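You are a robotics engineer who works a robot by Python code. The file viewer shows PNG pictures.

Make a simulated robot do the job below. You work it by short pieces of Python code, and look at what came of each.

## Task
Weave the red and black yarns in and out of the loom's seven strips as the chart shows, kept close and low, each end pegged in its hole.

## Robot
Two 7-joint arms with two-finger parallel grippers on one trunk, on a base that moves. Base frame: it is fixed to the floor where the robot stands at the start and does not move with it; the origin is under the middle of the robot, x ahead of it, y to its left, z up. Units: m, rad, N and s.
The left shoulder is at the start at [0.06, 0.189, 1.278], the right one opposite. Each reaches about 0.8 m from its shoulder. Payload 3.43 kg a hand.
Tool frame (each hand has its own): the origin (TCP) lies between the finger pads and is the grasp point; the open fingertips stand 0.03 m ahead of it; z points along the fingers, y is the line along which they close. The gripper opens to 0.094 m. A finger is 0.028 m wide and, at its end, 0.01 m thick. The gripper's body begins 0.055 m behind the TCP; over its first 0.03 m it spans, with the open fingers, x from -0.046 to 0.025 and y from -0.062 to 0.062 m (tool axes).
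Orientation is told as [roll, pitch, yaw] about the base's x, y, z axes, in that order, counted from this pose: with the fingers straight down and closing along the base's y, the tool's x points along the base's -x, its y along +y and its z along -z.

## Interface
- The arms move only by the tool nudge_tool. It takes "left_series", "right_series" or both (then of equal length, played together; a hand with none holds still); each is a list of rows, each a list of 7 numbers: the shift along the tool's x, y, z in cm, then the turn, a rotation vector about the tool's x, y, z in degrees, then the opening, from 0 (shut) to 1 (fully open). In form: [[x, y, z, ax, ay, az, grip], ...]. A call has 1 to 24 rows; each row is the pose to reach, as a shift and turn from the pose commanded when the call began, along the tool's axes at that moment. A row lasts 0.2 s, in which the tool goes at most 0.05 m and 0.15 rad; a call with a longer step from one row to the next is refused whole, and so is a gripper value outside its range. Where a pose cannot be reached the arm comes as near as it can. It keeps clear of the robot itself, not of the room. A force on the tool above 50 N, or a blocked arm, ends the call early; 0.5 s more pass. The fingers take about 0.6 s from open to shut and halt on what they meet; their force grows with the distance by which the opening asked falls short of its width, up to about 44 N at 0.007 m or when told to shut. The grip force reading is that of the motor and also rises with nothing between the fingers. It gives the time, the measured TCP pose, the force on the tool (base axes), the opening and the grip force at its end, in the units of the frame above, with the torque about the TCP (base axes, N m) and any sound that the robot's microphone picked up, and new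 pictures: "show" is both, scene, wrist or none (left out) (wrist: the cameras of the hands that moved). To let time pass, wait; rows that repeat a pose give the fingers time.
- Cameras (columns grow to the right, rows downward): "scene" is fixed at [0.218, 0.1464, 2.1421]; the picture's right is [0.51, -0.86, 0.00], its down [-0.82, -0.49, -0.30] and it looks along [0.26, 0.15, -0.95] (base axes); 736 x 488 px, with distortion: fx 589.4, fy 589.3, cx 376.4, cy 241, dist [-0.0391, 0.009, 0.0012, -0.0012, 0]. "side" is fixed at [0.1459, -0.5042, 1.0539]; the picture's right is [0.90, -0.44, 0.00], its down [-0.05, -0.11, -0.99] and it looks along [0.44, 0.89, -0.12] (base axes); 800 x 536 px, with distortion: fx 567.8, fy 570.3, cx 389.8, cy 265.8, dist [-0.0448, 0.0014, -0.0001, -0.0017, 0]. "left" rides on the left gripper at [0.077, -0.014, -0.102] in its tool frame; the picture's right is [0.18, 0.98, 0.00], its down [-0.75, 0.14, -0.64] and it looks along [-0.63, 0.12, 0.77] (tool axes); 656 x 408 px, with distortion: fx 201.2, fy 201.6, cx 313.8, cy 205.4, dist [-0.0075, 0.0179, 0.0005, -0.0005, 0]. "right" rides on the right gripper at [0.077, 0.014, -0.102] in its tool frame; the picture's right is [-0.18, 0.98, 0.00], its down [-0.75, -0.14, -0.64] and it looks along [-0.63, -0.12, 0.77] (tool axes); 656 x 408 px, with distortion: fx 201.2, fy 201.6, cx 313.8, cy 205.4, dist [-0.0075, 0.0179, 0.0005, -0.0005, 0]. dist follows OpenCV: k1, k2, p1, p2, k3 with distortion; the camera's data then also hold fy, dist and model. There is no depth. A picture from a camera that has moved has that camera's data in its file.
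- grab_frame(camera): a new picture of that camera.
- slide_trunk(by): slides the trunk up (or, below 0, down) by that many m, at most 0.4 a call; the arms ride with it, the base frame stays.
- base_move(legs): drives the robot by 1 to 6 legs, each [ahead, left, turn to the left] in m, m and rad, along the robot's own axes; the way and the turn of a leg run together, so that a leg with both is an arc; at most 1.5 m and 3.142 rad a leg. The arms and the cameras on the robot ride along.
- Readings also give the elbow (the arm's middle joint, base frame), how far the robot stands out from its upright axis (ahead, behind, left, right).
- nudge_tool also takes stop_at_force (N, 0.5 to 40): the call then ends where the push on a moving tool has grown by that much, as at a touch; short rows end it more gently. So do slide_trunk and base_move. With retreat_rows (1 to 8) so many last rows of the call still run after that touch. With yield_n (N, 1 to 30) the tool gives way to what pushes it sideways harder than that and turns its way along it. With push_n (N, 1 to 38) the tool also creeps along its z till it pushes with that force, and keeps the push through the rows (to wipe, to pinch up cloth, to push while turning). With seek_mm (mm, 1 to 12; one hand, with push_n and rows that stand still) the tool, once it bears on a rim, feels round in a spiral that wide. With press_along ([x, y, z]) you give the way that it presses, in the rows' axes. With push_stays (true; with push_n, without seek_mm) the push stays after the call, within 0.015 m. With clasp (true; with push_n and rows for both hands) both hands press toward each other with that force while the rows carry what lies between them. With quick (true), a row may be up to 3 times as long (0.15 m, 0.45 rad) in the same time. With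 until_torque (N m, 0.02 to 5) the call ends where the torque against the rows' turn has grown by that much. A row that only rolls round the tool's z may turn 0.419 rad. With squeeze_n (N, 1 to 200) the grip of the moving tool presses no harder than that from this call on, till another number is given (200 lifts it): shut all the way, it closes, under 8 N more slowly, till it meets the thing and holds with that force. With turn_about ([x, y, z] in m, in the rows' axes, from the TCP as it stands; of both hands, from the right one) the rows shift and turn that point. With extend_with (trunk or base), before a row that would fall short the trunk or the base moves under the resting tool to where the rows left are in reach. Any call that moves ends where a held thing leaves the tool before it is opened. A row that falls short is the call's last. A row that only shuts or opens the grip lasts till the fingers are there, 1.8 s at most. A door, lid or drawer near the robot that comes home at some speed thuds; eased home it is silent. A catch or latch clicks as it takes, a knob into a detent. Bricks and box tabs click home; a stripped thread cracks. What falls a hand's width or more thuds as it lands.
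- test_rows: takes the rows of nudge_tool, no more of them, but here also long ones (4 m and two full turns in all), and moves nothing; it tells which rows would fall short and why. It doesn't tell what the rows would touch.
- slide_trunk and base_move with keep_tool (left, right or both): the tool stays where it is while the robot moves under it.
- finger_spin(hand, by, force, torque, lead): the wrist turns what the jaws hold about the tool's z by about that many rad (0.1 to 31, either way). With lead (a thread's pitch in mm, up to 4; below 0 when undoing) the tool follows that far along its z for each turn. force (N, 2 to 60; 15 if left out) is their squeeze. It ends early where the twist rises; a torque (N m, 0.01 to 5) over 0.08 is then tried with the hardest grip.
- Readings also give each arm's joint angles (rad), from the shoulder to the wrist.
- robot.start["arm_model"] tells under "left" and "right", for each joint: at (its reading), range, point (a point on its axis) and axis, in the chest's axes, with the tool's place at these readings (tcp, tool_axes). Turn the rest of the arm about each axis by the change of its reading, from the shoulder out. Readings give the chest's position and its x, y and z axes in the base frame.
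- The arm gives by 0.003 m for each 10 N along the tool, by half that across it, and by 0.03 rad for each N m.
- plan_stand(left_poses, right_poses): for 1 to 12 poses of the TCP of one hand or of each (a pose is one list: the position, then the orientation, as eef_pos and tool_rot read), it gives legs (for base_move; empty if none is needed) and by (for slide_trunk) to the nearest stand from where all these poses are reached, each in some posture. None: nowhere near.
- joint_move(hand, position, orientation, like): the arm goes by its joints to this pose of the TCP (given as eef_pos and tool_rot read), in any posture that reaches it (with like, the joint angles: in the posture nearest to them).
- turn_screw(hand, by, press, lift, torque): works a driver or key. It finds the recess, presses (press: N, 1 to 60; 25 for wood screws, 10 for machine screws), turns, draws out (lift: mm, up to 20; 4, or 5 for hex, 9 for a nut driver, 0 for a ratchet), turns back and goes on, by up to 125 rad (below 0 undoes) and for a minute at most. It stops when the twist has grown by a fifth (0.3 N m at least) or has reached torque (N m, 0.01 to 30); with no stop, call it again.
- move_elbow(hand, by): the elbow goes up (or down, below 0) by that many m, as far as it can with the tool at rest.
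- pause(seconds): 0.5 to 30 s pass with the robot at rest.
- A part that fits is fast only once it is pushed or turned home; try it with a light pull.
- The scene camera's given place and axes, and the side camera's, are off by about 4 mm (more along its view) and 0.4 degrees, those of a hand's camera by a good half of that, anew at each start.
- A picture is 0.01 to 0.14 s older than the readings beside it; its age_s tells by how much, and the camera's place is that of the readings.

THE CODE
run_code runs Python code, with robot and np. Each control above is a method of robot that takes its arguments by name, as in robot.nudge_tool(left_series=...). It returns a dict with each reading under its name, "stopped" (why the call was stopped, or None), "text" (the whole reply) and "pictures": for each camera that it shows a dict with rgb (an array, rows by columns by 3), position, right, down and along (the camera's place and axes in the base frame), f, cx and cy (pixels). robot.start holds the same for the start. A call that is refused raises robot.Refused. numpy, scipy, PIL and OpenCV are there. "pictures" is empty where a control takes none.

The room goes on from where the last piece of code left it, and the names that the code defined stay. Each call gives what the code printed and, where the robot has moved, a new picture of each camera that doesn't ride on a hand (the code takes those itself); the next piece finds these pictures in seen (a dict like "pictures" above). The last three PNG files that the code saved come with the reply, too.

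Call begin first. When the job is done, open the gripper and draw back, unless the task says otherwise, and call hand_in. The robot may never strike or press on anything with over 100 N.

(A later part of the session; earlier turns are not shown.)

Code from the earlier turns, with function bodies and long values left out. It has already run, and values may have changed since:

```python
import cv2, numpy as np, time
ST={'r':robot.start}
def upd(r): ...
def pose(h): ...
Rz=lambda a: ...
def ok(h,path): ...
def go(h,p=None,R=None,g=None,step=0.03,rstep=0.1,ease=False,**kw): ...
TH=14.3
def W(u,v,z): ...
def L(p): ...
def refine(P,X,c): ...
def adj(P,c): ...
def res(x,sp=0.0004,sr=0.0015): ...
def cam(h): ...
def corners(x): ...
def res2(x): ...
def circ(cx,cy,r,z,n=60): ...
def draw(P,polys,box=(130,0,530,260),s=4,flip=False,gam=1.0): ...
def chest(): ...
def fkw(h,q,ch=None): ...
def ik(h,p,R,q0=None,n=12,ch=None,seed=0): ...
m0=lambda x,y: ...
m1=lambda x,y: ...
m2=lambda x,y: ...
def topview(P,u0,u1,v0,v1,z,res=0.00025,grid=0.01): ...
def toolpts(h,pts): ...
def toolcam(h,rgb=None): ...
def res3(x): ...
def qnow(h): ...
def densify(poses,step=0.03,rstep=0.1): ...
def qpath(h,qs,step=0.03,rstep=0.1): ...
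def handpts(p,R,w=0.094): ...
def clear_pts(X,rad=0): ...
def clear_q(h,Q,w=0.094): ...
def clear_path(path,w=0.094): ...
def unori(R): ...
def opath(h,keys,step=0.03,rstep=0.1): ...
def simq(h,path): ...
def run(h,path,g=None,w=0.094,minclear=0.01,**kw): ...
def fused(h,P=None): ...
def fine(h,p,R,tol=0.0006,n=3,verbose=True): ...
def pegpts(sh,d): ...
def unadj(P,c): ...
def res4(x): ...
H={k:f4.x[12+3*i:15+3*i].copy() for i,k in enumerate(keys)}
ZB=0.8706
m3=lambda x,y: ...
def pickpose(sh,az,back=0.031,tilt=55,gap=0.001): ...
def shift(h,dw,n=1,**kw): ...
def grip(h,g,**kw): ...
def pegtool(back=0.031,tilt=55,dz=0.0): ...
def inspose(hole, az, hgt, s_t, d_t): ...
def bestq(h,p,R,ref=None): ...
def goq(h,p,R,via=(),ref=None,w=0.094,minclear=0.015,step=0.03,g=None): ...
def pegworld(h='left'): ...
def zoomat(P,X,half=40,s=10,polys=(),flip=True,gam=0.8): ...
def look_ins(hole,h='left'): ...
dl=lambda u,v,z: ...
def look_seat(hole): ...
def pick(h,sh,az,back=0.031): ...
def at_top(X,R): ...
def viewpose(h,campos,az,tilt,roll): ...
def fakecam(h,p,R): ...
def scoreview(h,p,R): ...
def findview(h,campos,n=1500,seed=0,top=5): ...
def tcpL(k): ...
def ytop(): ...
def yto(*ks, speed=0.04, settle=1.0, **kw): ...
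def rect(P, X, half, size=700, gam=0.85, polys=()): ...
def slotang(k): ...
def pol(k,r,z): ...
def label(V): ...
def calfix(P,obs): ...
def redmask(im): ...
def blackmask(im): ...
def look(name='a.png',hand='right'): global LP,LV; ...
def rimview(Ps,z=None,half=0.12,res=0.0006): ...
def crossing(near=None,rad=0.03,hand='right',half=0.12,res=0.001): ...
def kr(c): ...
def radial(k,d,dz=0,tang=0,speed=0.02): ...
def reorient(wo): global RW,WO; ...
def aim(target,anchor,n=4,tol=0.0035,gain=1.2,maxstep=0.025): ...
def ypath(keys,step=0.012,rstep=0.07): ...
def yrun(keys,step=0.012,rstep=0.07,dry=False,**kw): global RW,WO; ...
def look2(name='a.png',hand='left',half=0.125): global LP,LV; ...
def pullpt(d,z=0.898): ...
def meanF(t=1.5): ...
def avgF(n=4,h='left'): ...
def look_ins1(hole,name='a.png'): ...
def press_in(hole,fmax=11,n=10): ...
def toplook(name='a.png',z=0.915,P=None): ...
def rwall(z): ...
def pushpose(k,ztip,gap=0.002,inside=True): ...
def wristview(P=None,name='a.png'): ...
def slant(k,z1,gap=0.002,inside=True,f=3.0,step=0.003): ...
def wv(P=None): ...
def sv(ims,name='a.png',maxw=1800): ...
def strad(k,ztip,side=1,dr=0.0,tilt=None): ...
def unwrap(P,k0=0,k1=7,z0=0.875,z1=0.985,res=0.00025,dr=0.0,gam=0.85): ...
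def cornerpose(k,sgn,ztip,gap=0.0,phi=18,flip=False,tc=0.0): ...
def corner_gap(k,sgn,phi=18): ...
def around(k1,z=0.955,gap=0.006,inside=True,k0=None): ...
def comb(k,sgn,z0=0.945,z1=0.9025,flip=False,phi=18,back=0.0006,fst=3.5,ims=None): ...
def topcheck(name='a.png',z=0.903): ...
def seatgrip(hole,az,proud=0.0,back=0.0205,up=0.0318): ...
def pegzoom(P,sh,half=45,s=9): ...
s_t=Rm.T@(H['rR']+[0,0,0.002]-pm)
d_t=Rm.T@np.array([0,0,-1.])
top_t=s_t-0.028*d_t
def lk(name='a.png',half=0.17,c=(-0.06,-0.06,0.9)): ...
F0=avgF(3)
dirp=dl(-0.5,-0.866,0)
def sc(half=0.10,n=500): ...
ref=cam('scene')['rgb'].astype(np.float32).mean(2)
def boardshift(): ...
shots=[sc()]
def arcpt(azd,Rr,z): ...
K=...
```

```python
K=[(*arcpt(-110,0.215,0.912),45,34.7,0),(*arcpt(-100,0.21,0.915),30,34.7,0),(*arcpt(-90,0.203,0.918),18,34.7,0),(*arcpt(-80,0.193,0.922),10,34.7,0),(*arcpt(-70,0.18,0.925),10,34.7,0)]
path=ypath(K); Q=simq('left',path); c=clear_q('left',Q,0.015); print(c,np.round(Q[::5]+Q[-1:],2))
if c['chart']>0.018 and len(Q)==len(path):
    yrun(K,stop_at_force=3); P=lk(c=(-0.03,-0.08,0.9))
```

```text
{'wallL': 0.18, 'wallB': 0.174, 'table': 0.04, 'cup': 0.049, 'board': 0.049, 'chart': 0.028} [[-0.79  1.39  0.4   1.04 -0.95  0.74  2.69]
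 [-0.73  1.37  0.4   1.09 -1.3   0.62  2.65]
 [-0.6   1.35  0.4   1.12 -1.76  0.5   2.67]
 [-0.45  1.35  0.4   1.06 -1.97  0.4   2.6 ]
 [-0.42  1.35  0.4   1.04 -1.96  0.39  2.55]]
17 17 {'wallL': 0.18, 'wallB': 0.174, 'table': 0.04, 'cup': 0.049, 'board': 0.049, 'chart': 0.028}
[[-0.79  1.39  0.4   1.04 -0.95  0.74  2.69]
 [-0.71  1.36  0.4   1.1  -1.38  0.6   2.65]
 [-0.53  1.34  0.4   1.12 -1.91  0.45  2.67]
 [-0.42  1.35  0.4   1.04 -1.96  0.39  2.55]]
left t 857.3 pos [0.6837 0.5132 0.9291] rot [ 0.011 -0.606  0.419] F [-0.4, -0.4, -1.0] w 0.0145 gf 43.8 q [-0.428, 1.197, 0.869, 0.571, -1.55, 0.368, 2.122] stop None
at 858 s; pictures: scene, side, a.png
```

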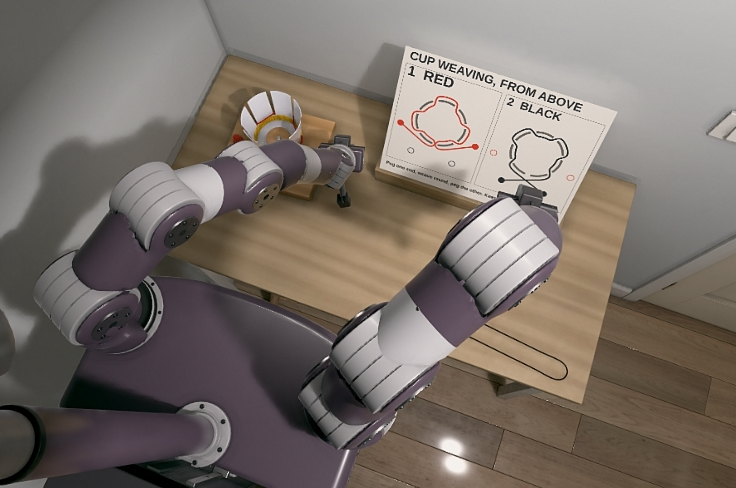

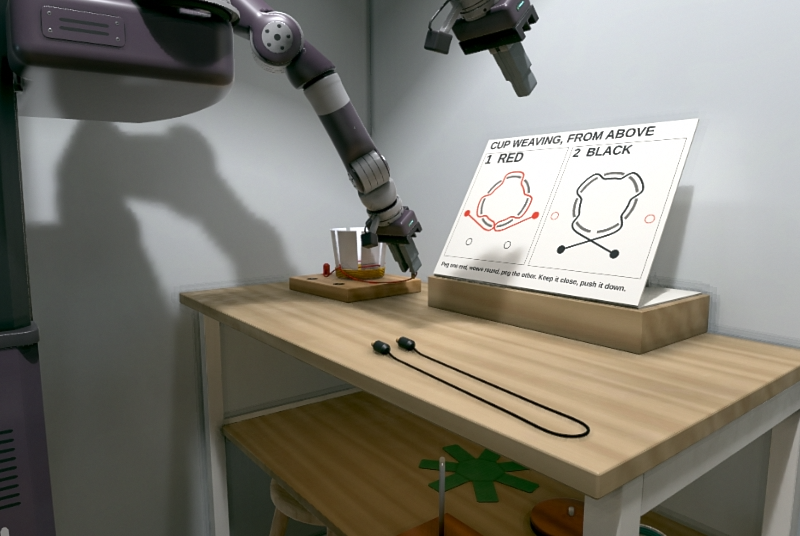

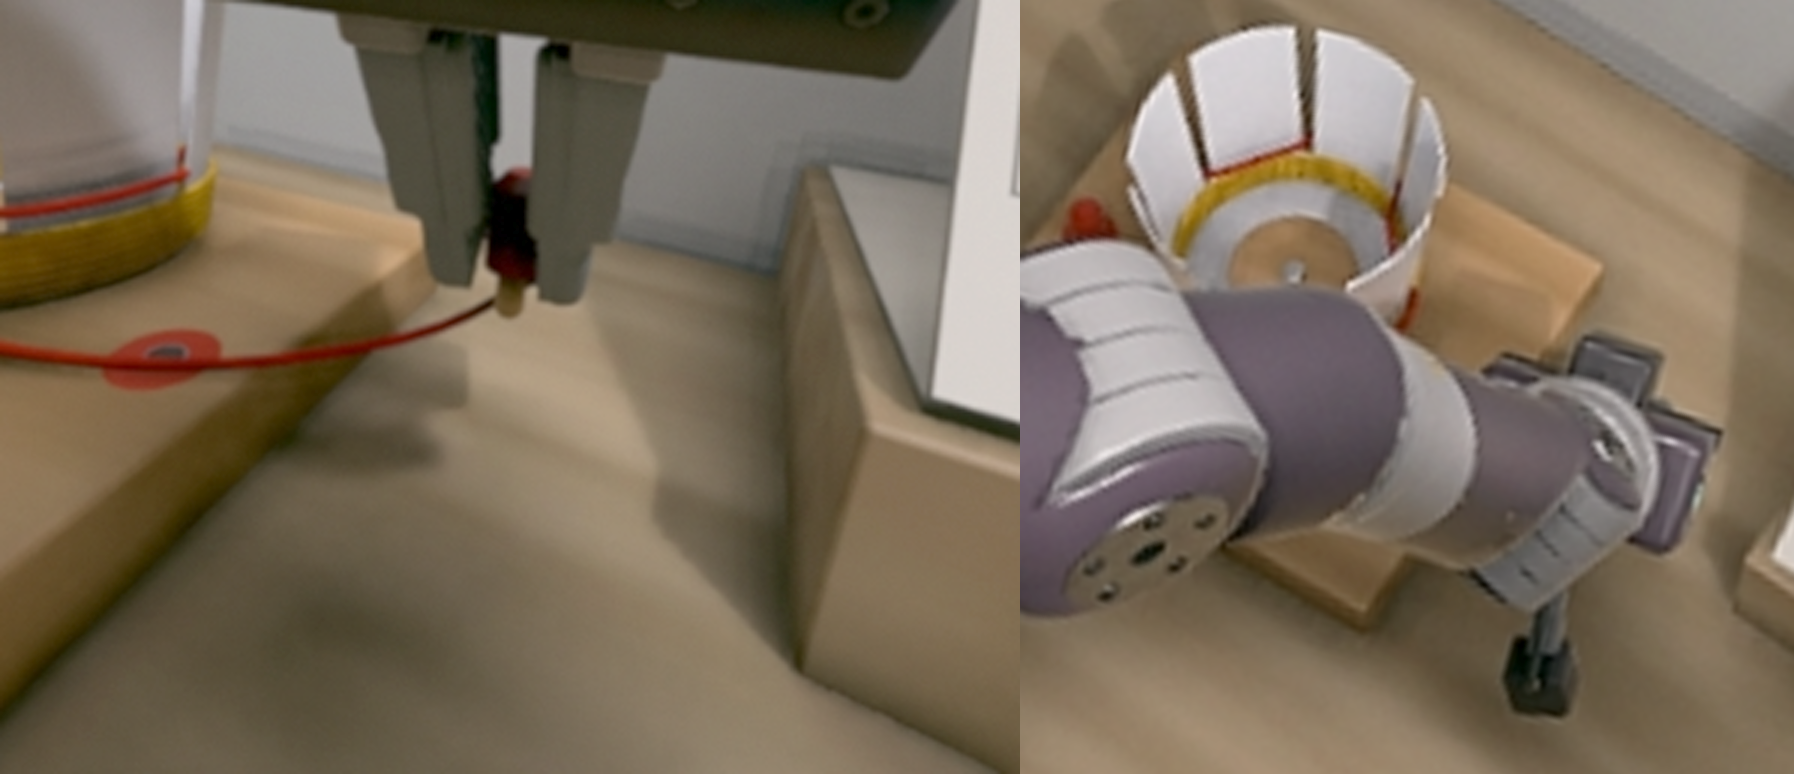

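```python
K=[(*arcpt(-60,0.19,0.925),10,34.7,0),(*arcpt(-50,0.19,0.925),12,34.7,0)]
path=ypath(K); Q=simq('left',path); c=clear_q('left',Q,0.015); print(c,np.round(Q[::5]+Q[-1:],2))
if min(c.values())>0.018 and len(Q)==len(path):
    yrun(K,stop_at_force=3); P=lk(c=(-0.03,-0.08,0.9))
```

```text
{'wallL': 0.179, 'wallB': 0.115, 'table': 0.056, 'cup': 0.028, 'board': 0.033, 'chart': 0.021} [[-0.41  1.37  0.4   0.98 -1.87  0.37  2.45]
 [-0.33  1.47  0.4   0.69 -1.39  0.33  1.9 ]
 [-0.33  1.47  0.4   0.69 -1.39  0.33  1.9 ]]
6 6 {'wallL': 0.179, 'wallB': 0.115, 'table': 0.056, 'cup': 0.028, 'board': 0.033, 'chart': 0.021}
[[-0.41  1.37  0.4   0.98 -1.87  0.37  2.45]
 [-0.33  1.47  0.4   0.69 -1.39  0.33  1.9 ]]
left t 864.8 pos [0.7343 0.5488 0.9283] rot [ 0.    -0.604  0.454] F [-0.4, 0.3, 0.4] w 0.0145 gf 43.9 q [-0.332, 1.442, 0.476, 0.625, -1.34, 0.335, 1.84] stop None
at 866 s; pictures: scene, side, a.png
```

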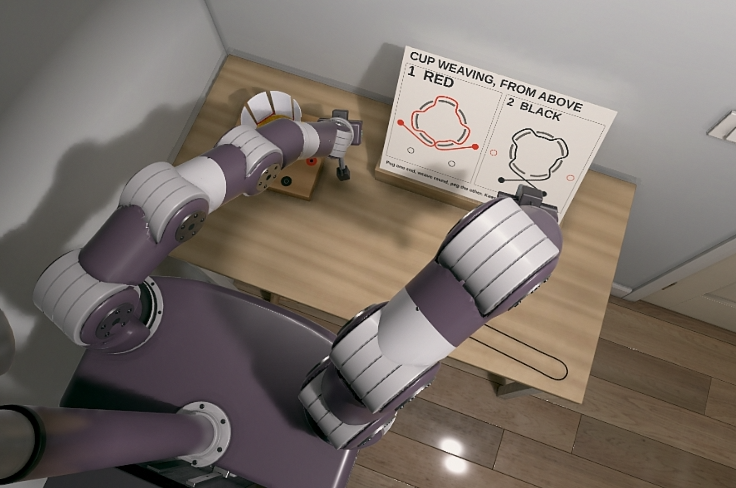

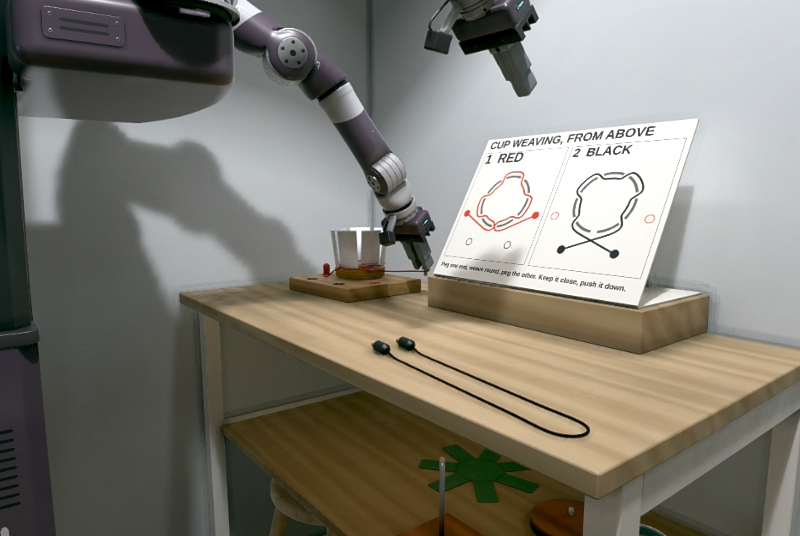

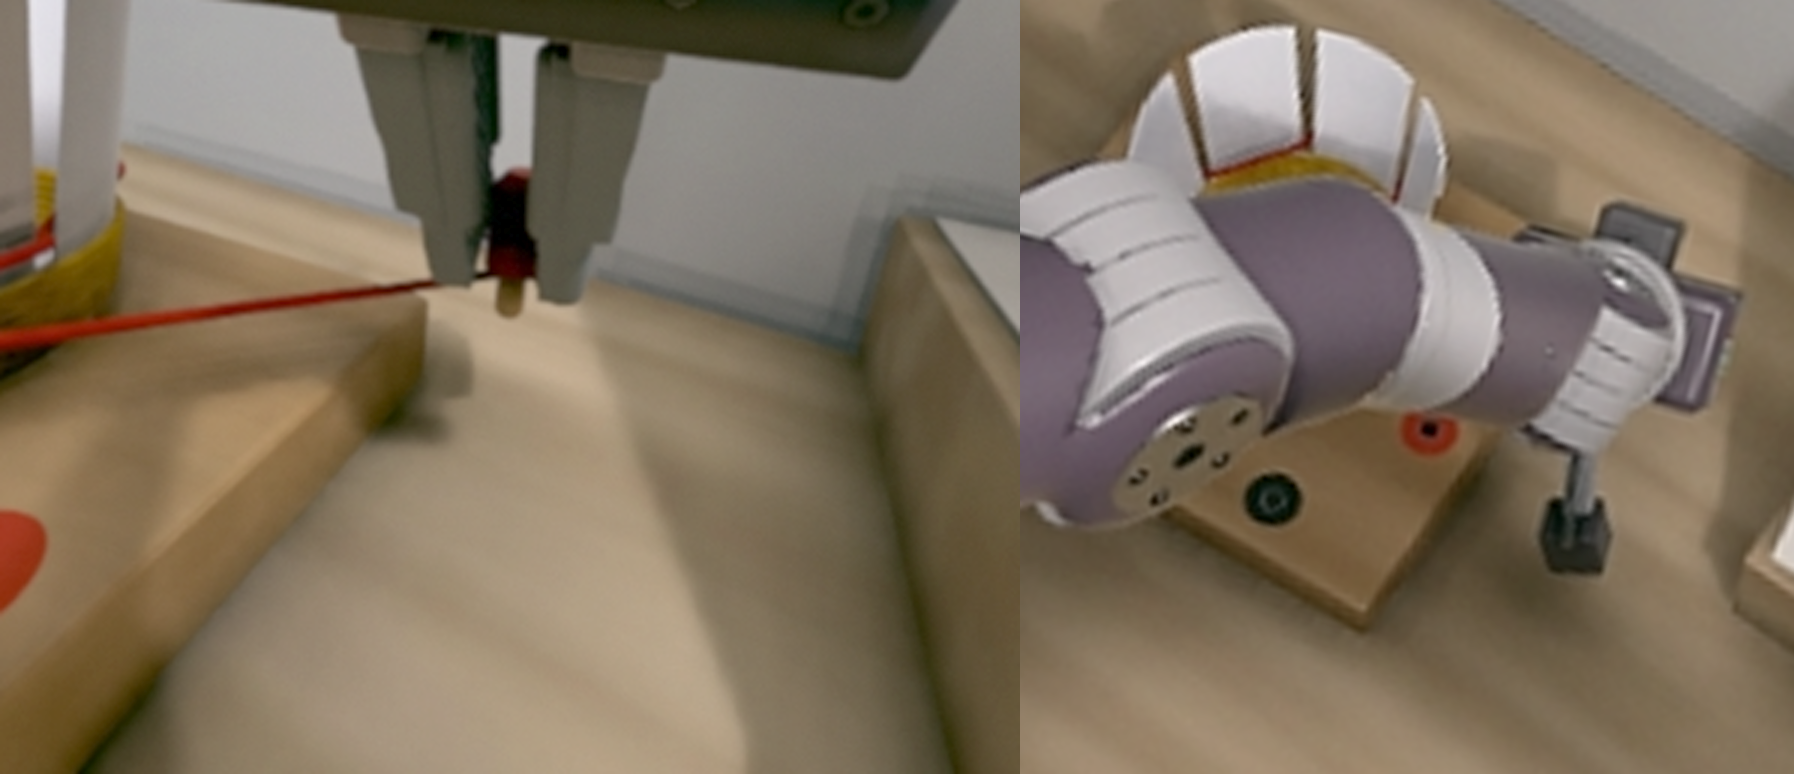

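```python
K=[(0.06,-0.125,0.92,25,34.7,0),(0.04,-0.115,0.92,35,34.7,0),(0.0,-0.108,0.92,40,34.7,0),(-0.028,-0.093,0.92,40,34.7,0)]
path=ypath(K); Q=simq('left',path); c=clear_q('left',Q,0.015); print(c,np.round(Q[::3]+Q[-1:],2))
if min(c.values())>0.008 and len(Q)==len(path):
    yrun(K,step=0.008,stop_at_force=3,minclear=0.006); upd(robot.pause(seconds=1)); look_ins1(H['rR'])
```

```text
{'wallL': 0.179, 'wallB': 0.116, 'table': 0.051, 'cup': 0.015, 'board': 0.024, 'chart': 0.03} [[-0.34  1.48  0.4   0.68 -1.33  0.37  1.9 ]
 [-0.35  1.51  0.4   0.61 -1.16  0.5   1.91]
 [-0.38  1.47  0.4   0.71 -1.17  0.57  2.1 ]
 [-0.4   1.4   0.4   0.91 -1.32  0.57  2.36]
 [-0.4   1.35  0.4   1.08 -1.5   0.55  2.58]
 [-0.4   1.35  0.4   1.08 -1.5   0.55  2.58]]
16 16 {'wallL': 0.179, 'wallB': 0.116, 'table': 0.051, 'cup': 0.015, 'board': 0.024, 'chart': 0.03}
[[-0.34  1.48  0.4   0.68 -1.33  0.37  1.9 ]
 [-0.38  1.48  0.4   0.68 -1.16  0.58  2.07]
 [-0.4   1.38  0.4   0.97 -1.37  0.56  2.43]
 [-0.4   1.35  0.4   1.08 -1.5   0.55  2.58]]
left t 874.1 pos [0.6394 0.5692 0.9223] rot [-0.002 -0.604  0.953] F [-0.4, -0.6, -0.7] w 0.0145 gf 44.4 q [-0.405, 1.225, 0.73, 0.777, -1.339, 0.569, 2.396] stop None
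tip-hole [ 4.4691 -1.2658  8.008 ] hole px [321.3751 143.4621] (280, 120)
at 876 s; pictures: scene, side, a.png
```

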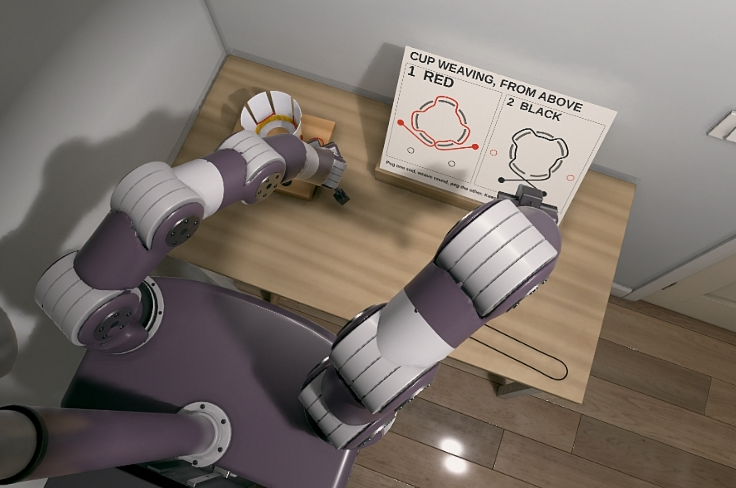

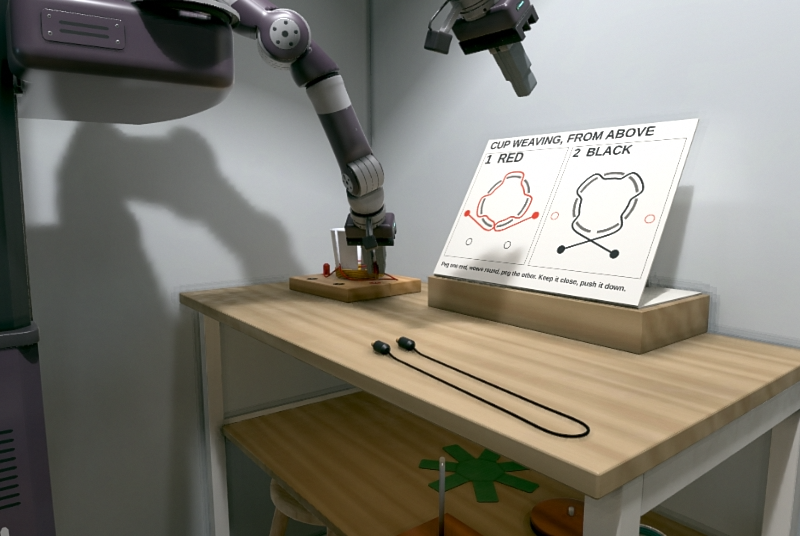

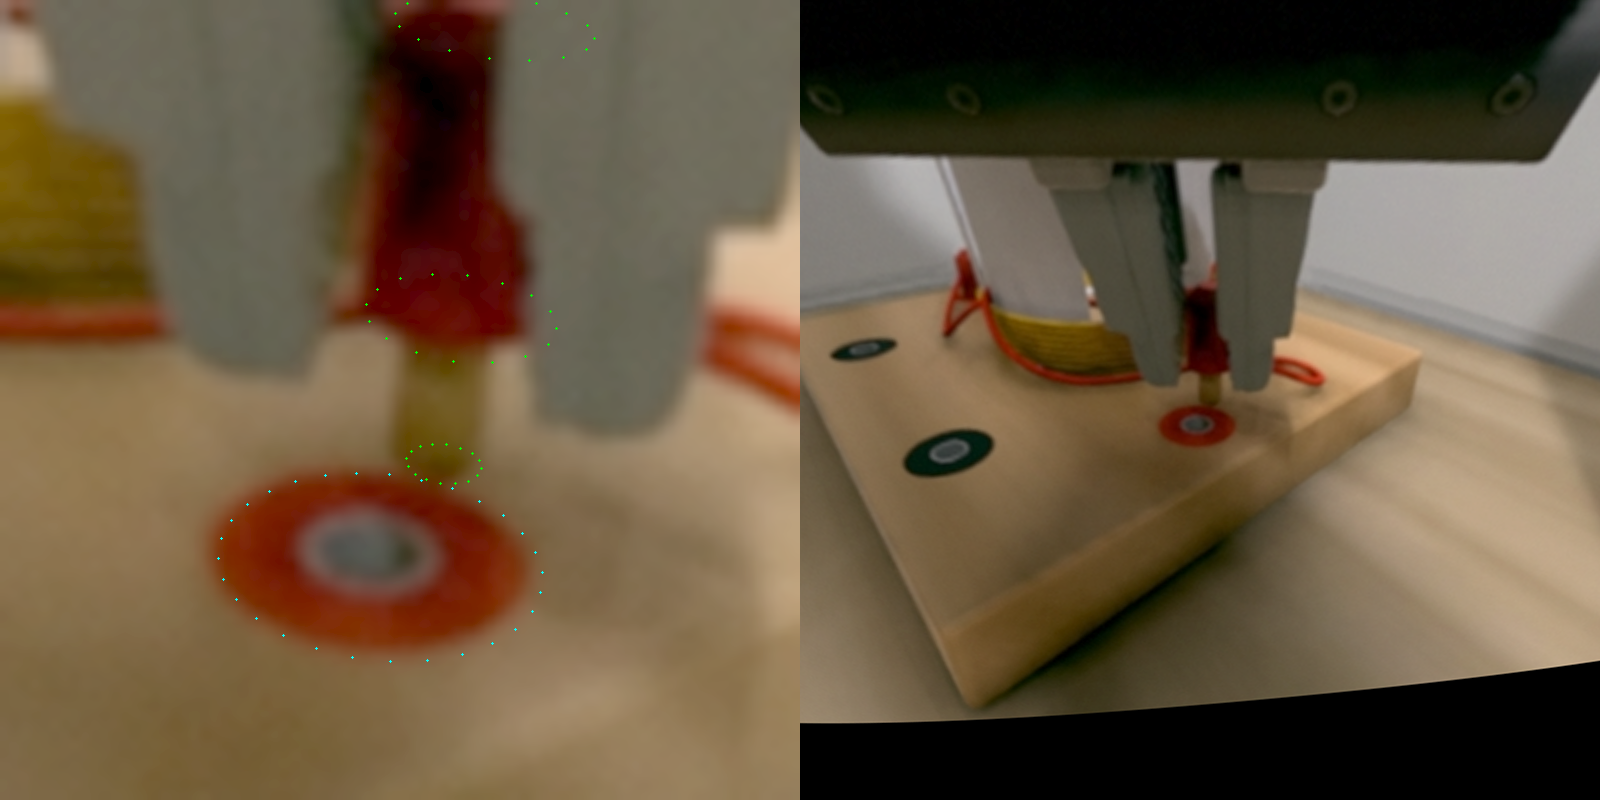

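```python
pi,Ri,tl=inspose(H['rR'],40,0.003,s_t,d_t); print(tl)
go('left',pi+[0,0,0.003],Ri,step=0.004); fine('left',pi,Ri,tol=0.0006,n=4); PL=look_ins1(H['rR'])
```

```text
34.68275836588831
  err mm [-0.3 -0.9 -3.8] deg [-0.05 -0.51 -0.43]
  err mm [ 1.7 -0.4  1. ] deg [-0.19  0.09  0.24]
  err mm [-0.2 -0.2 -0.8] deg [-0.22  0.1   0.2 ]
  err mm [-0.5  0.4 -1.2] deg [ 0.4 -0.1 -0.2]
  err mm [-0.7 -0.   0.1] deg [-0.09  0.13  0.15]
tip-hole [ 0.8809 -0.0011  2.9449] hole px [316.8844 148.9161] (275, 126)
at 888 s; pictures: scene, side, a.png
```

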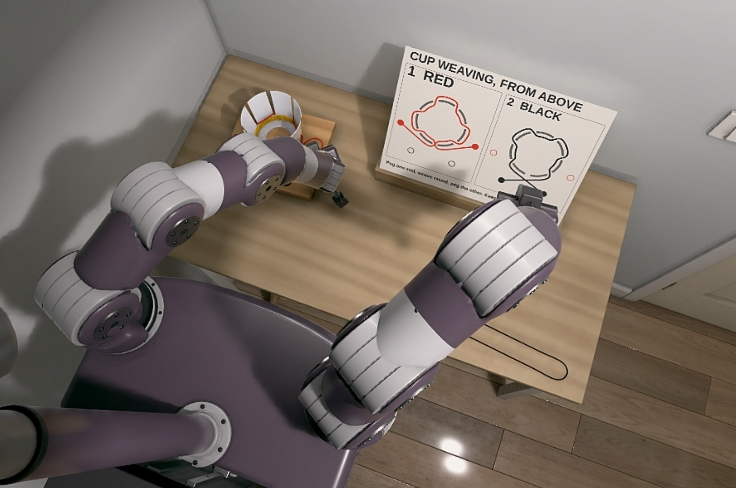

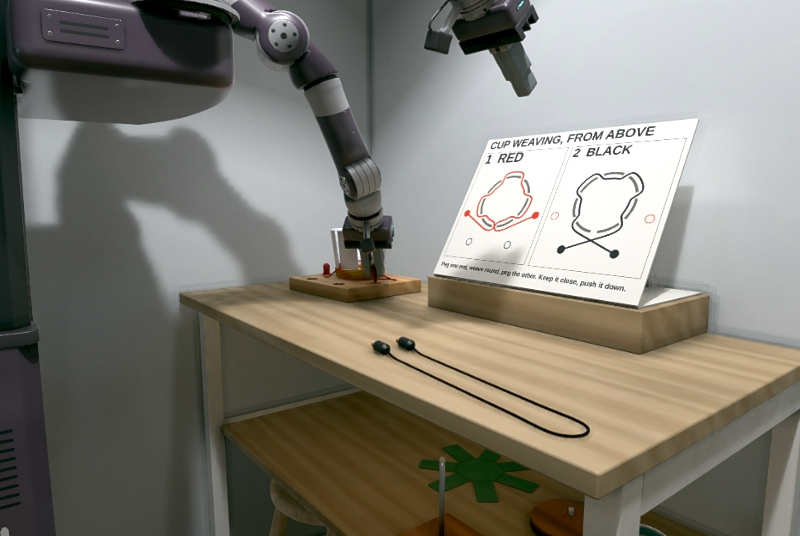

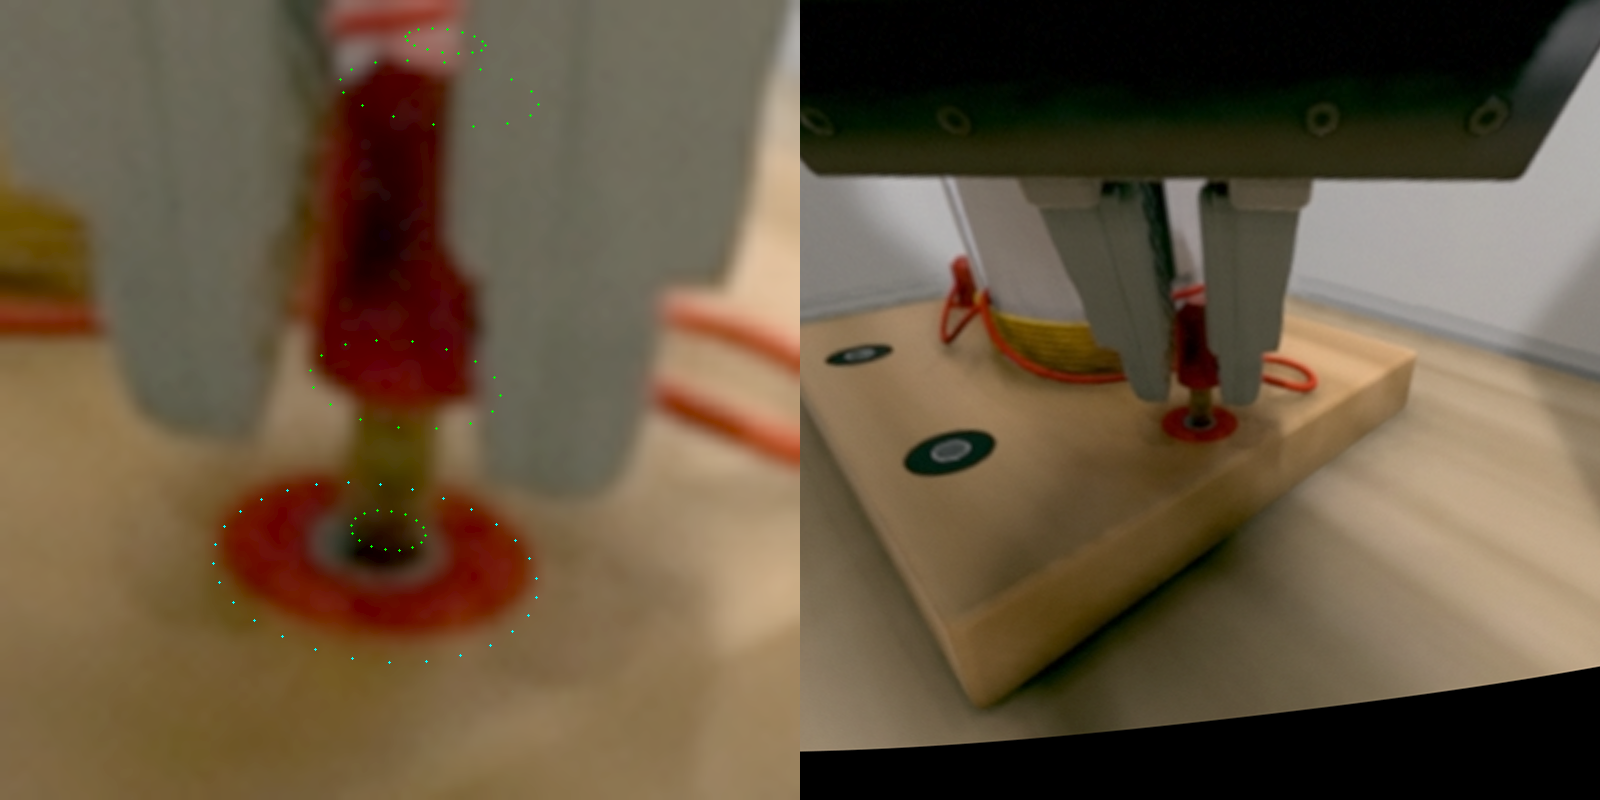

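```python
okk=press_in(H['rR'],fmax=11); PL=look_ins1(H['rR'])
```

```text
tip [-0.6  0.3 -7.3] [-0.4  1.   3.2] False
tip [-0.4  0.5 -8. ] [-0.4  2.3  5.6] [0.19, -0.07, 0.04]
tip [ -0.4  -0.5 -11.1] [0.3 2.8 4.7] [0.14, -0.09, 0.03]
tip [  0.   -0.2 -11.9] [-1.  -0.8  7.9] [0.13, -0.01, 0.04]
tip [ -0.   -0.2 -12. ] [-2.   0.  11.4] [0.1, 0.02, 0.05]
tip-hole [ -0.03    -0.2434 -12.0244] hole px [314.3553 167.1818] (272, 145)
at 900 s; pictures: scene, side, a.png
```

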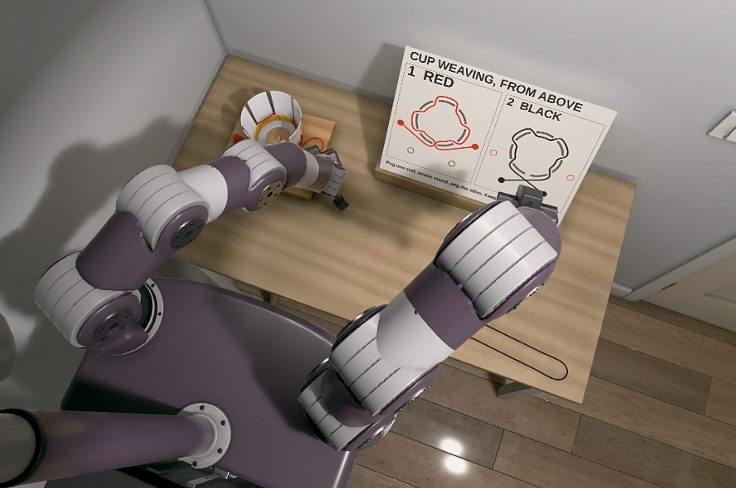

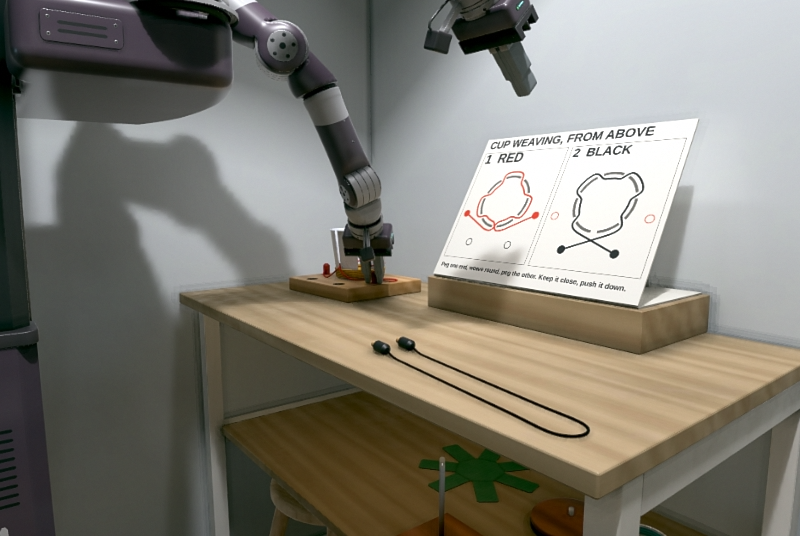

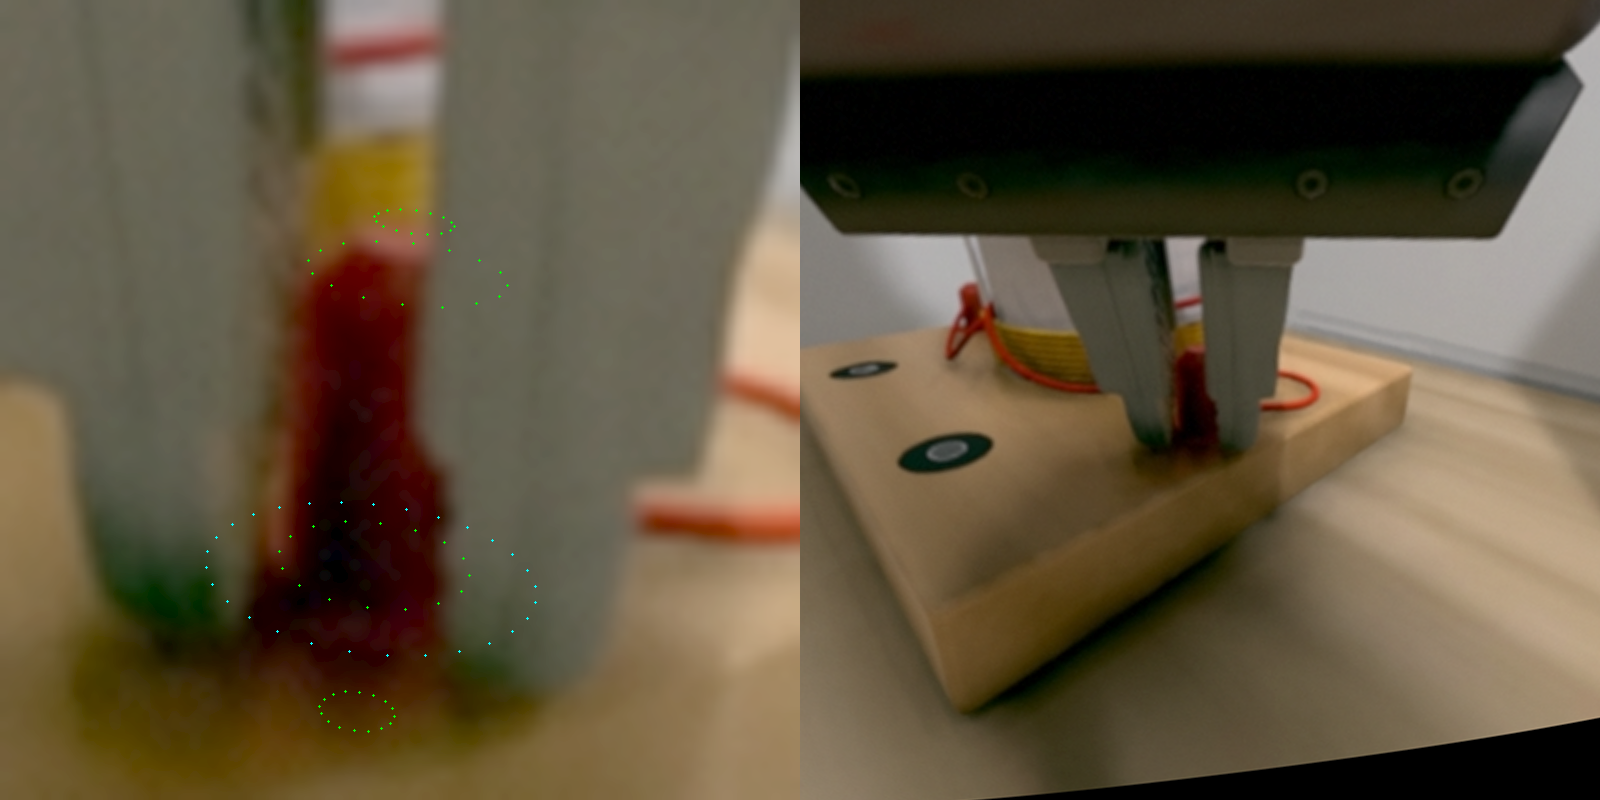

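```python
def reseat(hole,az,up=0.0035,fwd=0.003,fmax=11):
    global s_t,top_t
    p0=fused('left')[0]; sh0,_=pegworld(); print('tcp z over board',round((p0[2]-ZB)*1000,1))
    shift('left',[0,0,0.002]); grip('left',0.25); a=np.radians(az+TH)
    shift('left',[fwd*np.cos(a),fwd*np.sin(a),up-0.0005],n=3); grip('left',0.0); upd(robot.pause(seconds=0.5))
    p1,R1=fused('left'); s_t=R1.T@(sh0-p1); s_t[1]=-0.0006; top_t=s_t-0.028*d_t; print('regrip',np.round((p1-p0)*1000,1),'s_t',s_t,'w',ST['r']['left_grip_width'],np.round(avgF(2),1))
    for i in range(8):
        r=shift('left',[0,0,-0.0015],n=3,stop_at_force=8.0); F=avgF(2); sh,d=pegworld(); print('tip',np.round(Rz(-TH)@(sh+d*0.013-hole)*1000,1),np.round(F,1),ST['r']['left_ft_torque'],'tcp',round((fused('left')[0][2]-ZB)*1000,1))
        if F[2]>fmax: break
reseat(H['rR'],40)
```

```text
tcp z over board 32.0
regrip [ 2.1  2.5 -0.1] s_t [ 0.0032 -0.0006  0.0354] w 0.0145 [-2.2 -1.  -0.5]
tip [  0.   -0.3 -12.1] [-2.2 -2.   4.6] [-0.02, 0.05, 0.01] tcp 31.9
tip [  0.3   0.1 -12.1] [-3.7  0.   7.6] [0.07, 0.0, 0.01] tcp 31.8
tip [  0.4   0.  -12.1] [-1.6  0.1  9.6] [0.06, 0.03, 0.06] tcp 31.8
tip [  0.1  -0.3 -12.1] [-1.5  0.4 11.3] [0.03, 0.03, 0.04] tcp 31.7
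at 913 s; pictures: scene, side
```

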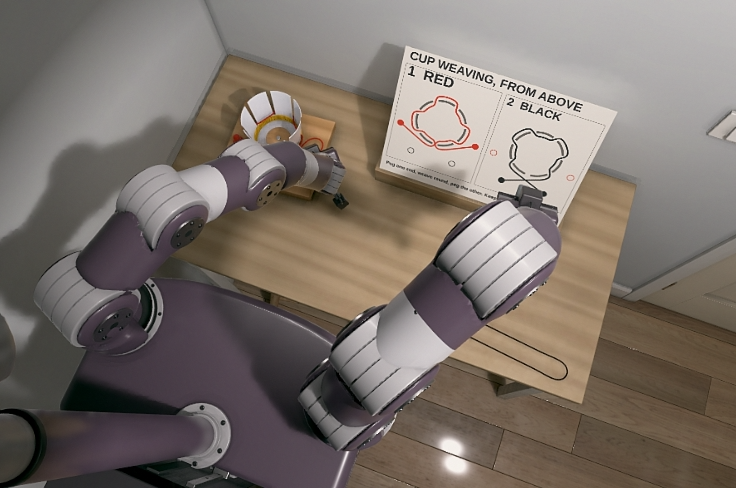

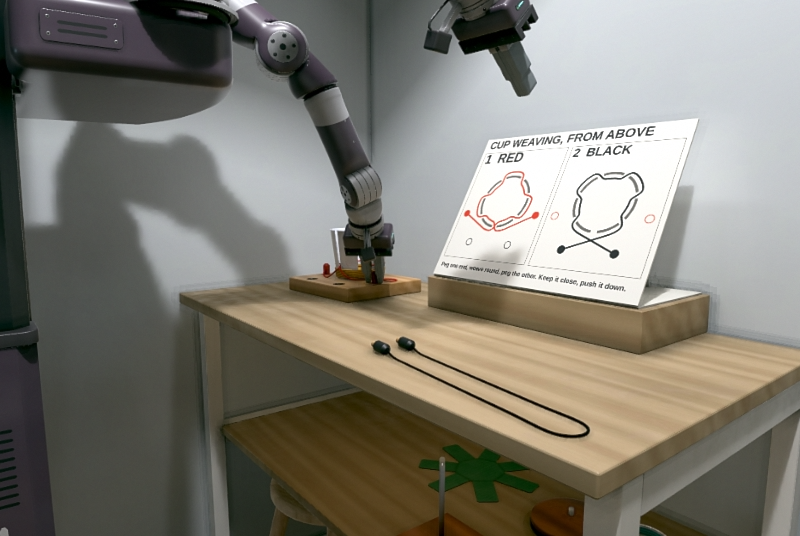

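```python
def reseat(hole,az,up=0.004,fwd=0.0,fmax=10):
    global s_t,top_t
    p0,R0_=fused('left'); sh0,_=pegworld(); print('tcp z over board',round((p0[2]-ZB)*1000,1))
    F=avgF(1); shift('left',[0,0,0.0004*max(F[2],0)]); grip('left',0.25); a=np.radians(az+TH)
    fine('left',p0+[fwd*np.cos(a),fwd*np.sin(a),up],R0_,tol=0.001,n=3,verbose=False); grip('left',0.0); upd(robot.pause(seconds=0.5))
    p1,R1=fused('left'); s_t=R1.T@(sh0-p1); s_t[1]=-0.0006; top_t=s_t-0.028*d_t; print('regrip',np.round((p1-p0)*1000,1),'s_t',s_t,'w',ST['r']['left_grip_width'],np.round(avgF(2),1))
    for i in range(8):
        r=shift('left',[0,0,-0.0015],n=3,stop_at_force=8.0); F=avgF(2); sh,d=pegworld(); print('tip',np.round(Rz(-TH)@(sh+d*0.013-hole)*1000,1),np.round(F,1),ST['r']['left_ft_torque'],'tcp',round((fused('left')[0][2]-ZB)*1000,1))
        if F[2]>fmax: break
reseat(H['rR'],40)
```

```text
tcp z over board 31.7
regrip [ 0.3 -0.7  4.8] s_t [ 0.0056 -0.0006  0.0396] w 0.0144 [0.  1.4 0. ]
tip [  0.6  -0.4 -12.4] [-2.4  2.   4. ] [0.12, 0.02, 0.05] tcp 36.1
tip [  0.4  -0.4 -12.2] [-3.   2.8  5.8] [0.2, -0.02, 0.07] tcp 36.3
tip [  0.6  -0.2 -12. ] [-2.9  4.8 11.2] [0.3, -0.04, 0.09] tcp 36.4
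at 927 s; pictures: scene, side
```

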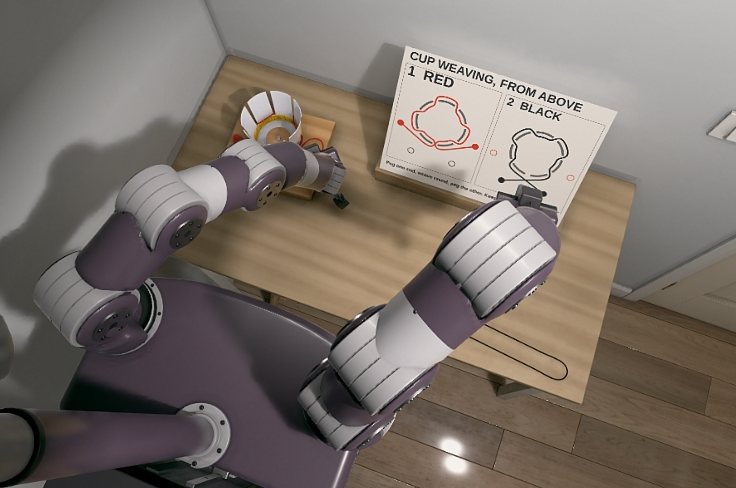

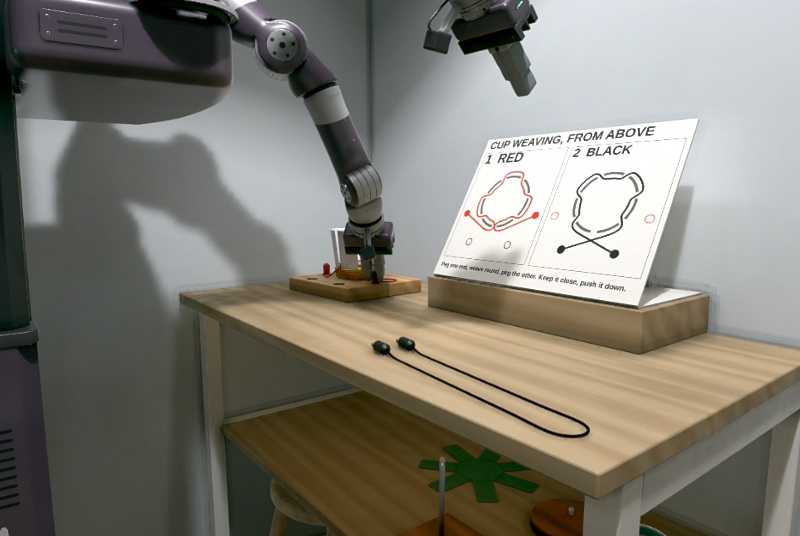

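```python
def release(az,back=0.012,up=0.03):
    F=avgF(1); shift('left',np.array([0.00015*F[0],0.00015*F[1],0.00035*max(F[2],0)])); grip('left',0.36); upd(robot.pause(seconds=0.5)); P0=cam('left')
    a=np.radians(az+TH); shift('left',[-back*np.cos(a),-back*np.sin(a),up],n=8,stop_at_force=4); upd(robot.pause(seconds=0.5)); return P0,cam('left')
P0,P1=release(40)
sv([pegzoom(P0,H['rR']),pegzoom(P1,H['rR'])])
```

```text
at 931 s; pictures: scene, side, a.png
```

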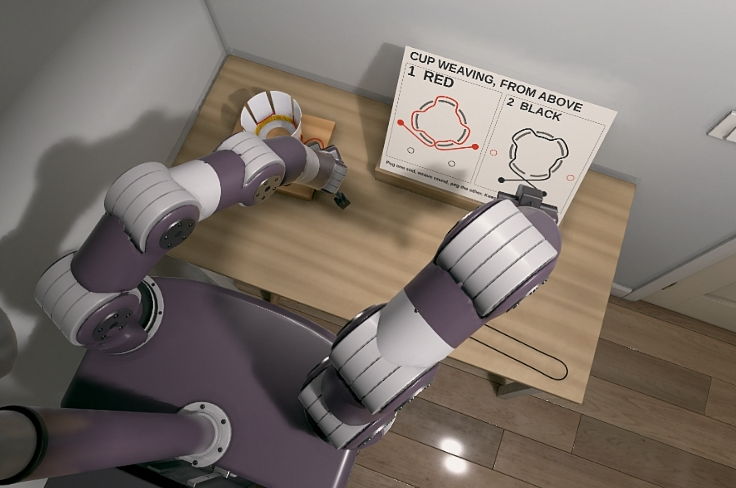

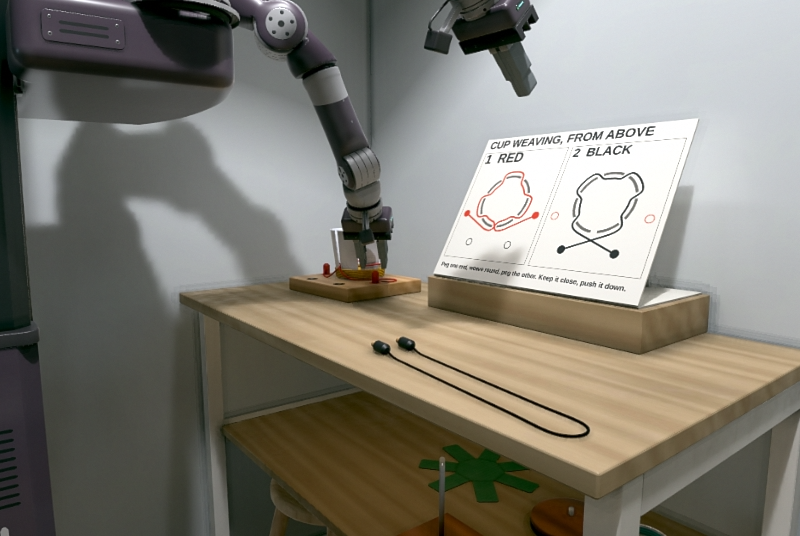

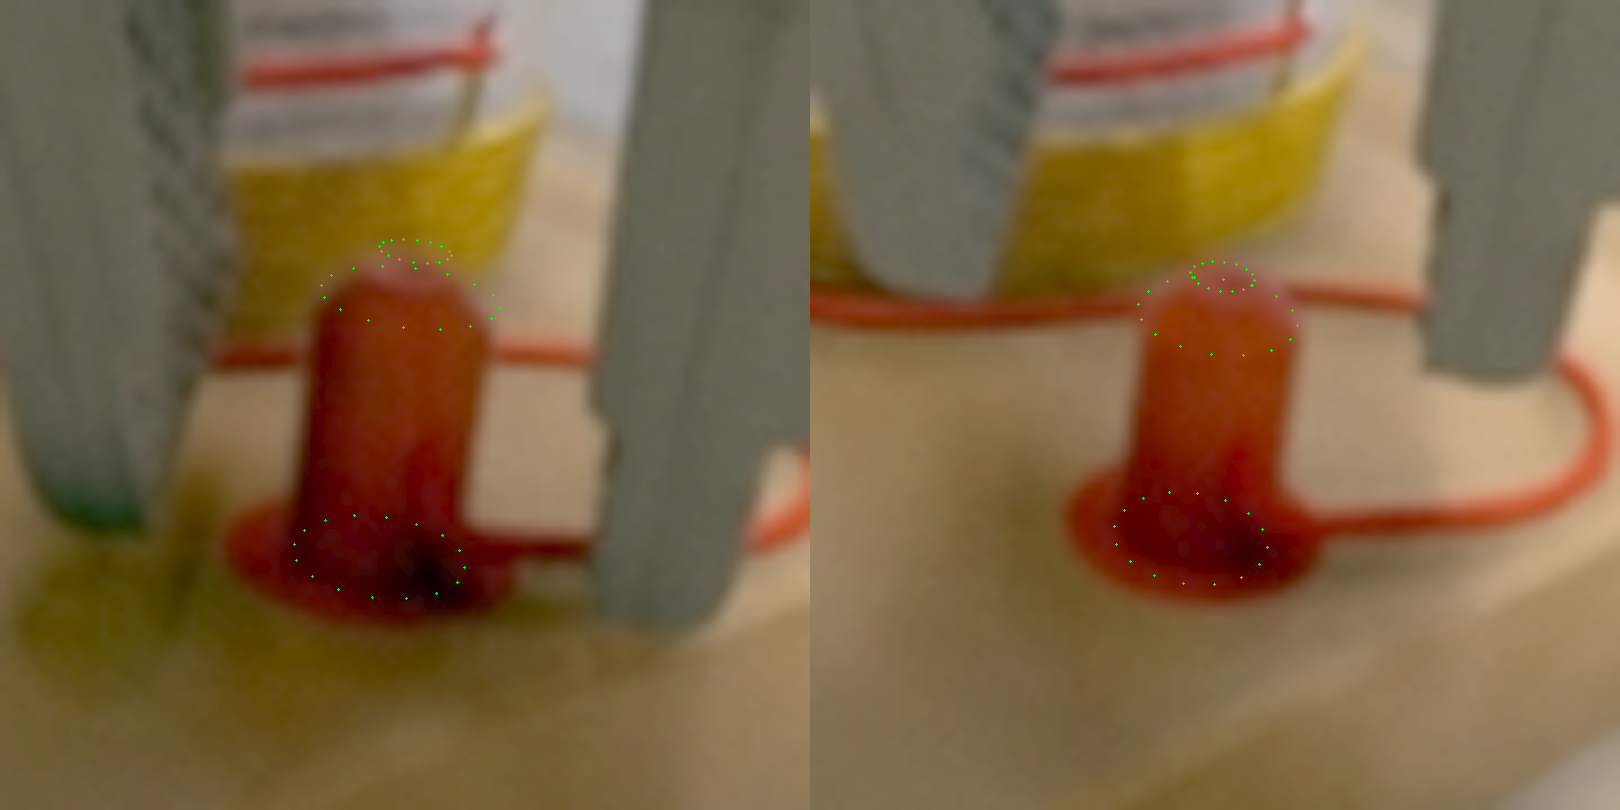

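```python
p=L(pose('left')[0])
keys_=[(p[0]-0.01,p[1]-0.01,0.97,40,34.7,0),(-0.05,-0.11,1.04,35,25,0),(-0.02,-0.04,1.075,10,5,0),(0,0,1.075,0,0,0)]
path=opath('left',keys_,step=0.02); Q=simq('left',path); print(len(path),len(Q),clear_q('left',Q,0.034))
run('left',path,w=0.034); upd(robot.pause(seconds=0.5))
def topshot(name='a.png',z=0.903):
    P=cam('left'); a=topview(P,-0.125,0.10,-0.125,0.125,z,0.00025,grid=0); b=rect(cam('side'),W(0,0,0.93),0.11,800)['rgb']
    sv([a,b],name); return P
P=topshot()
```

```text
14 14 {'wallL': 0.159, 'wallB': 0.15, 'table': 0.082, 'cup': 0.032, 'board': 0.054, 'chart': 0.085}
at 936 s; pictures: scene, side, a.png
```

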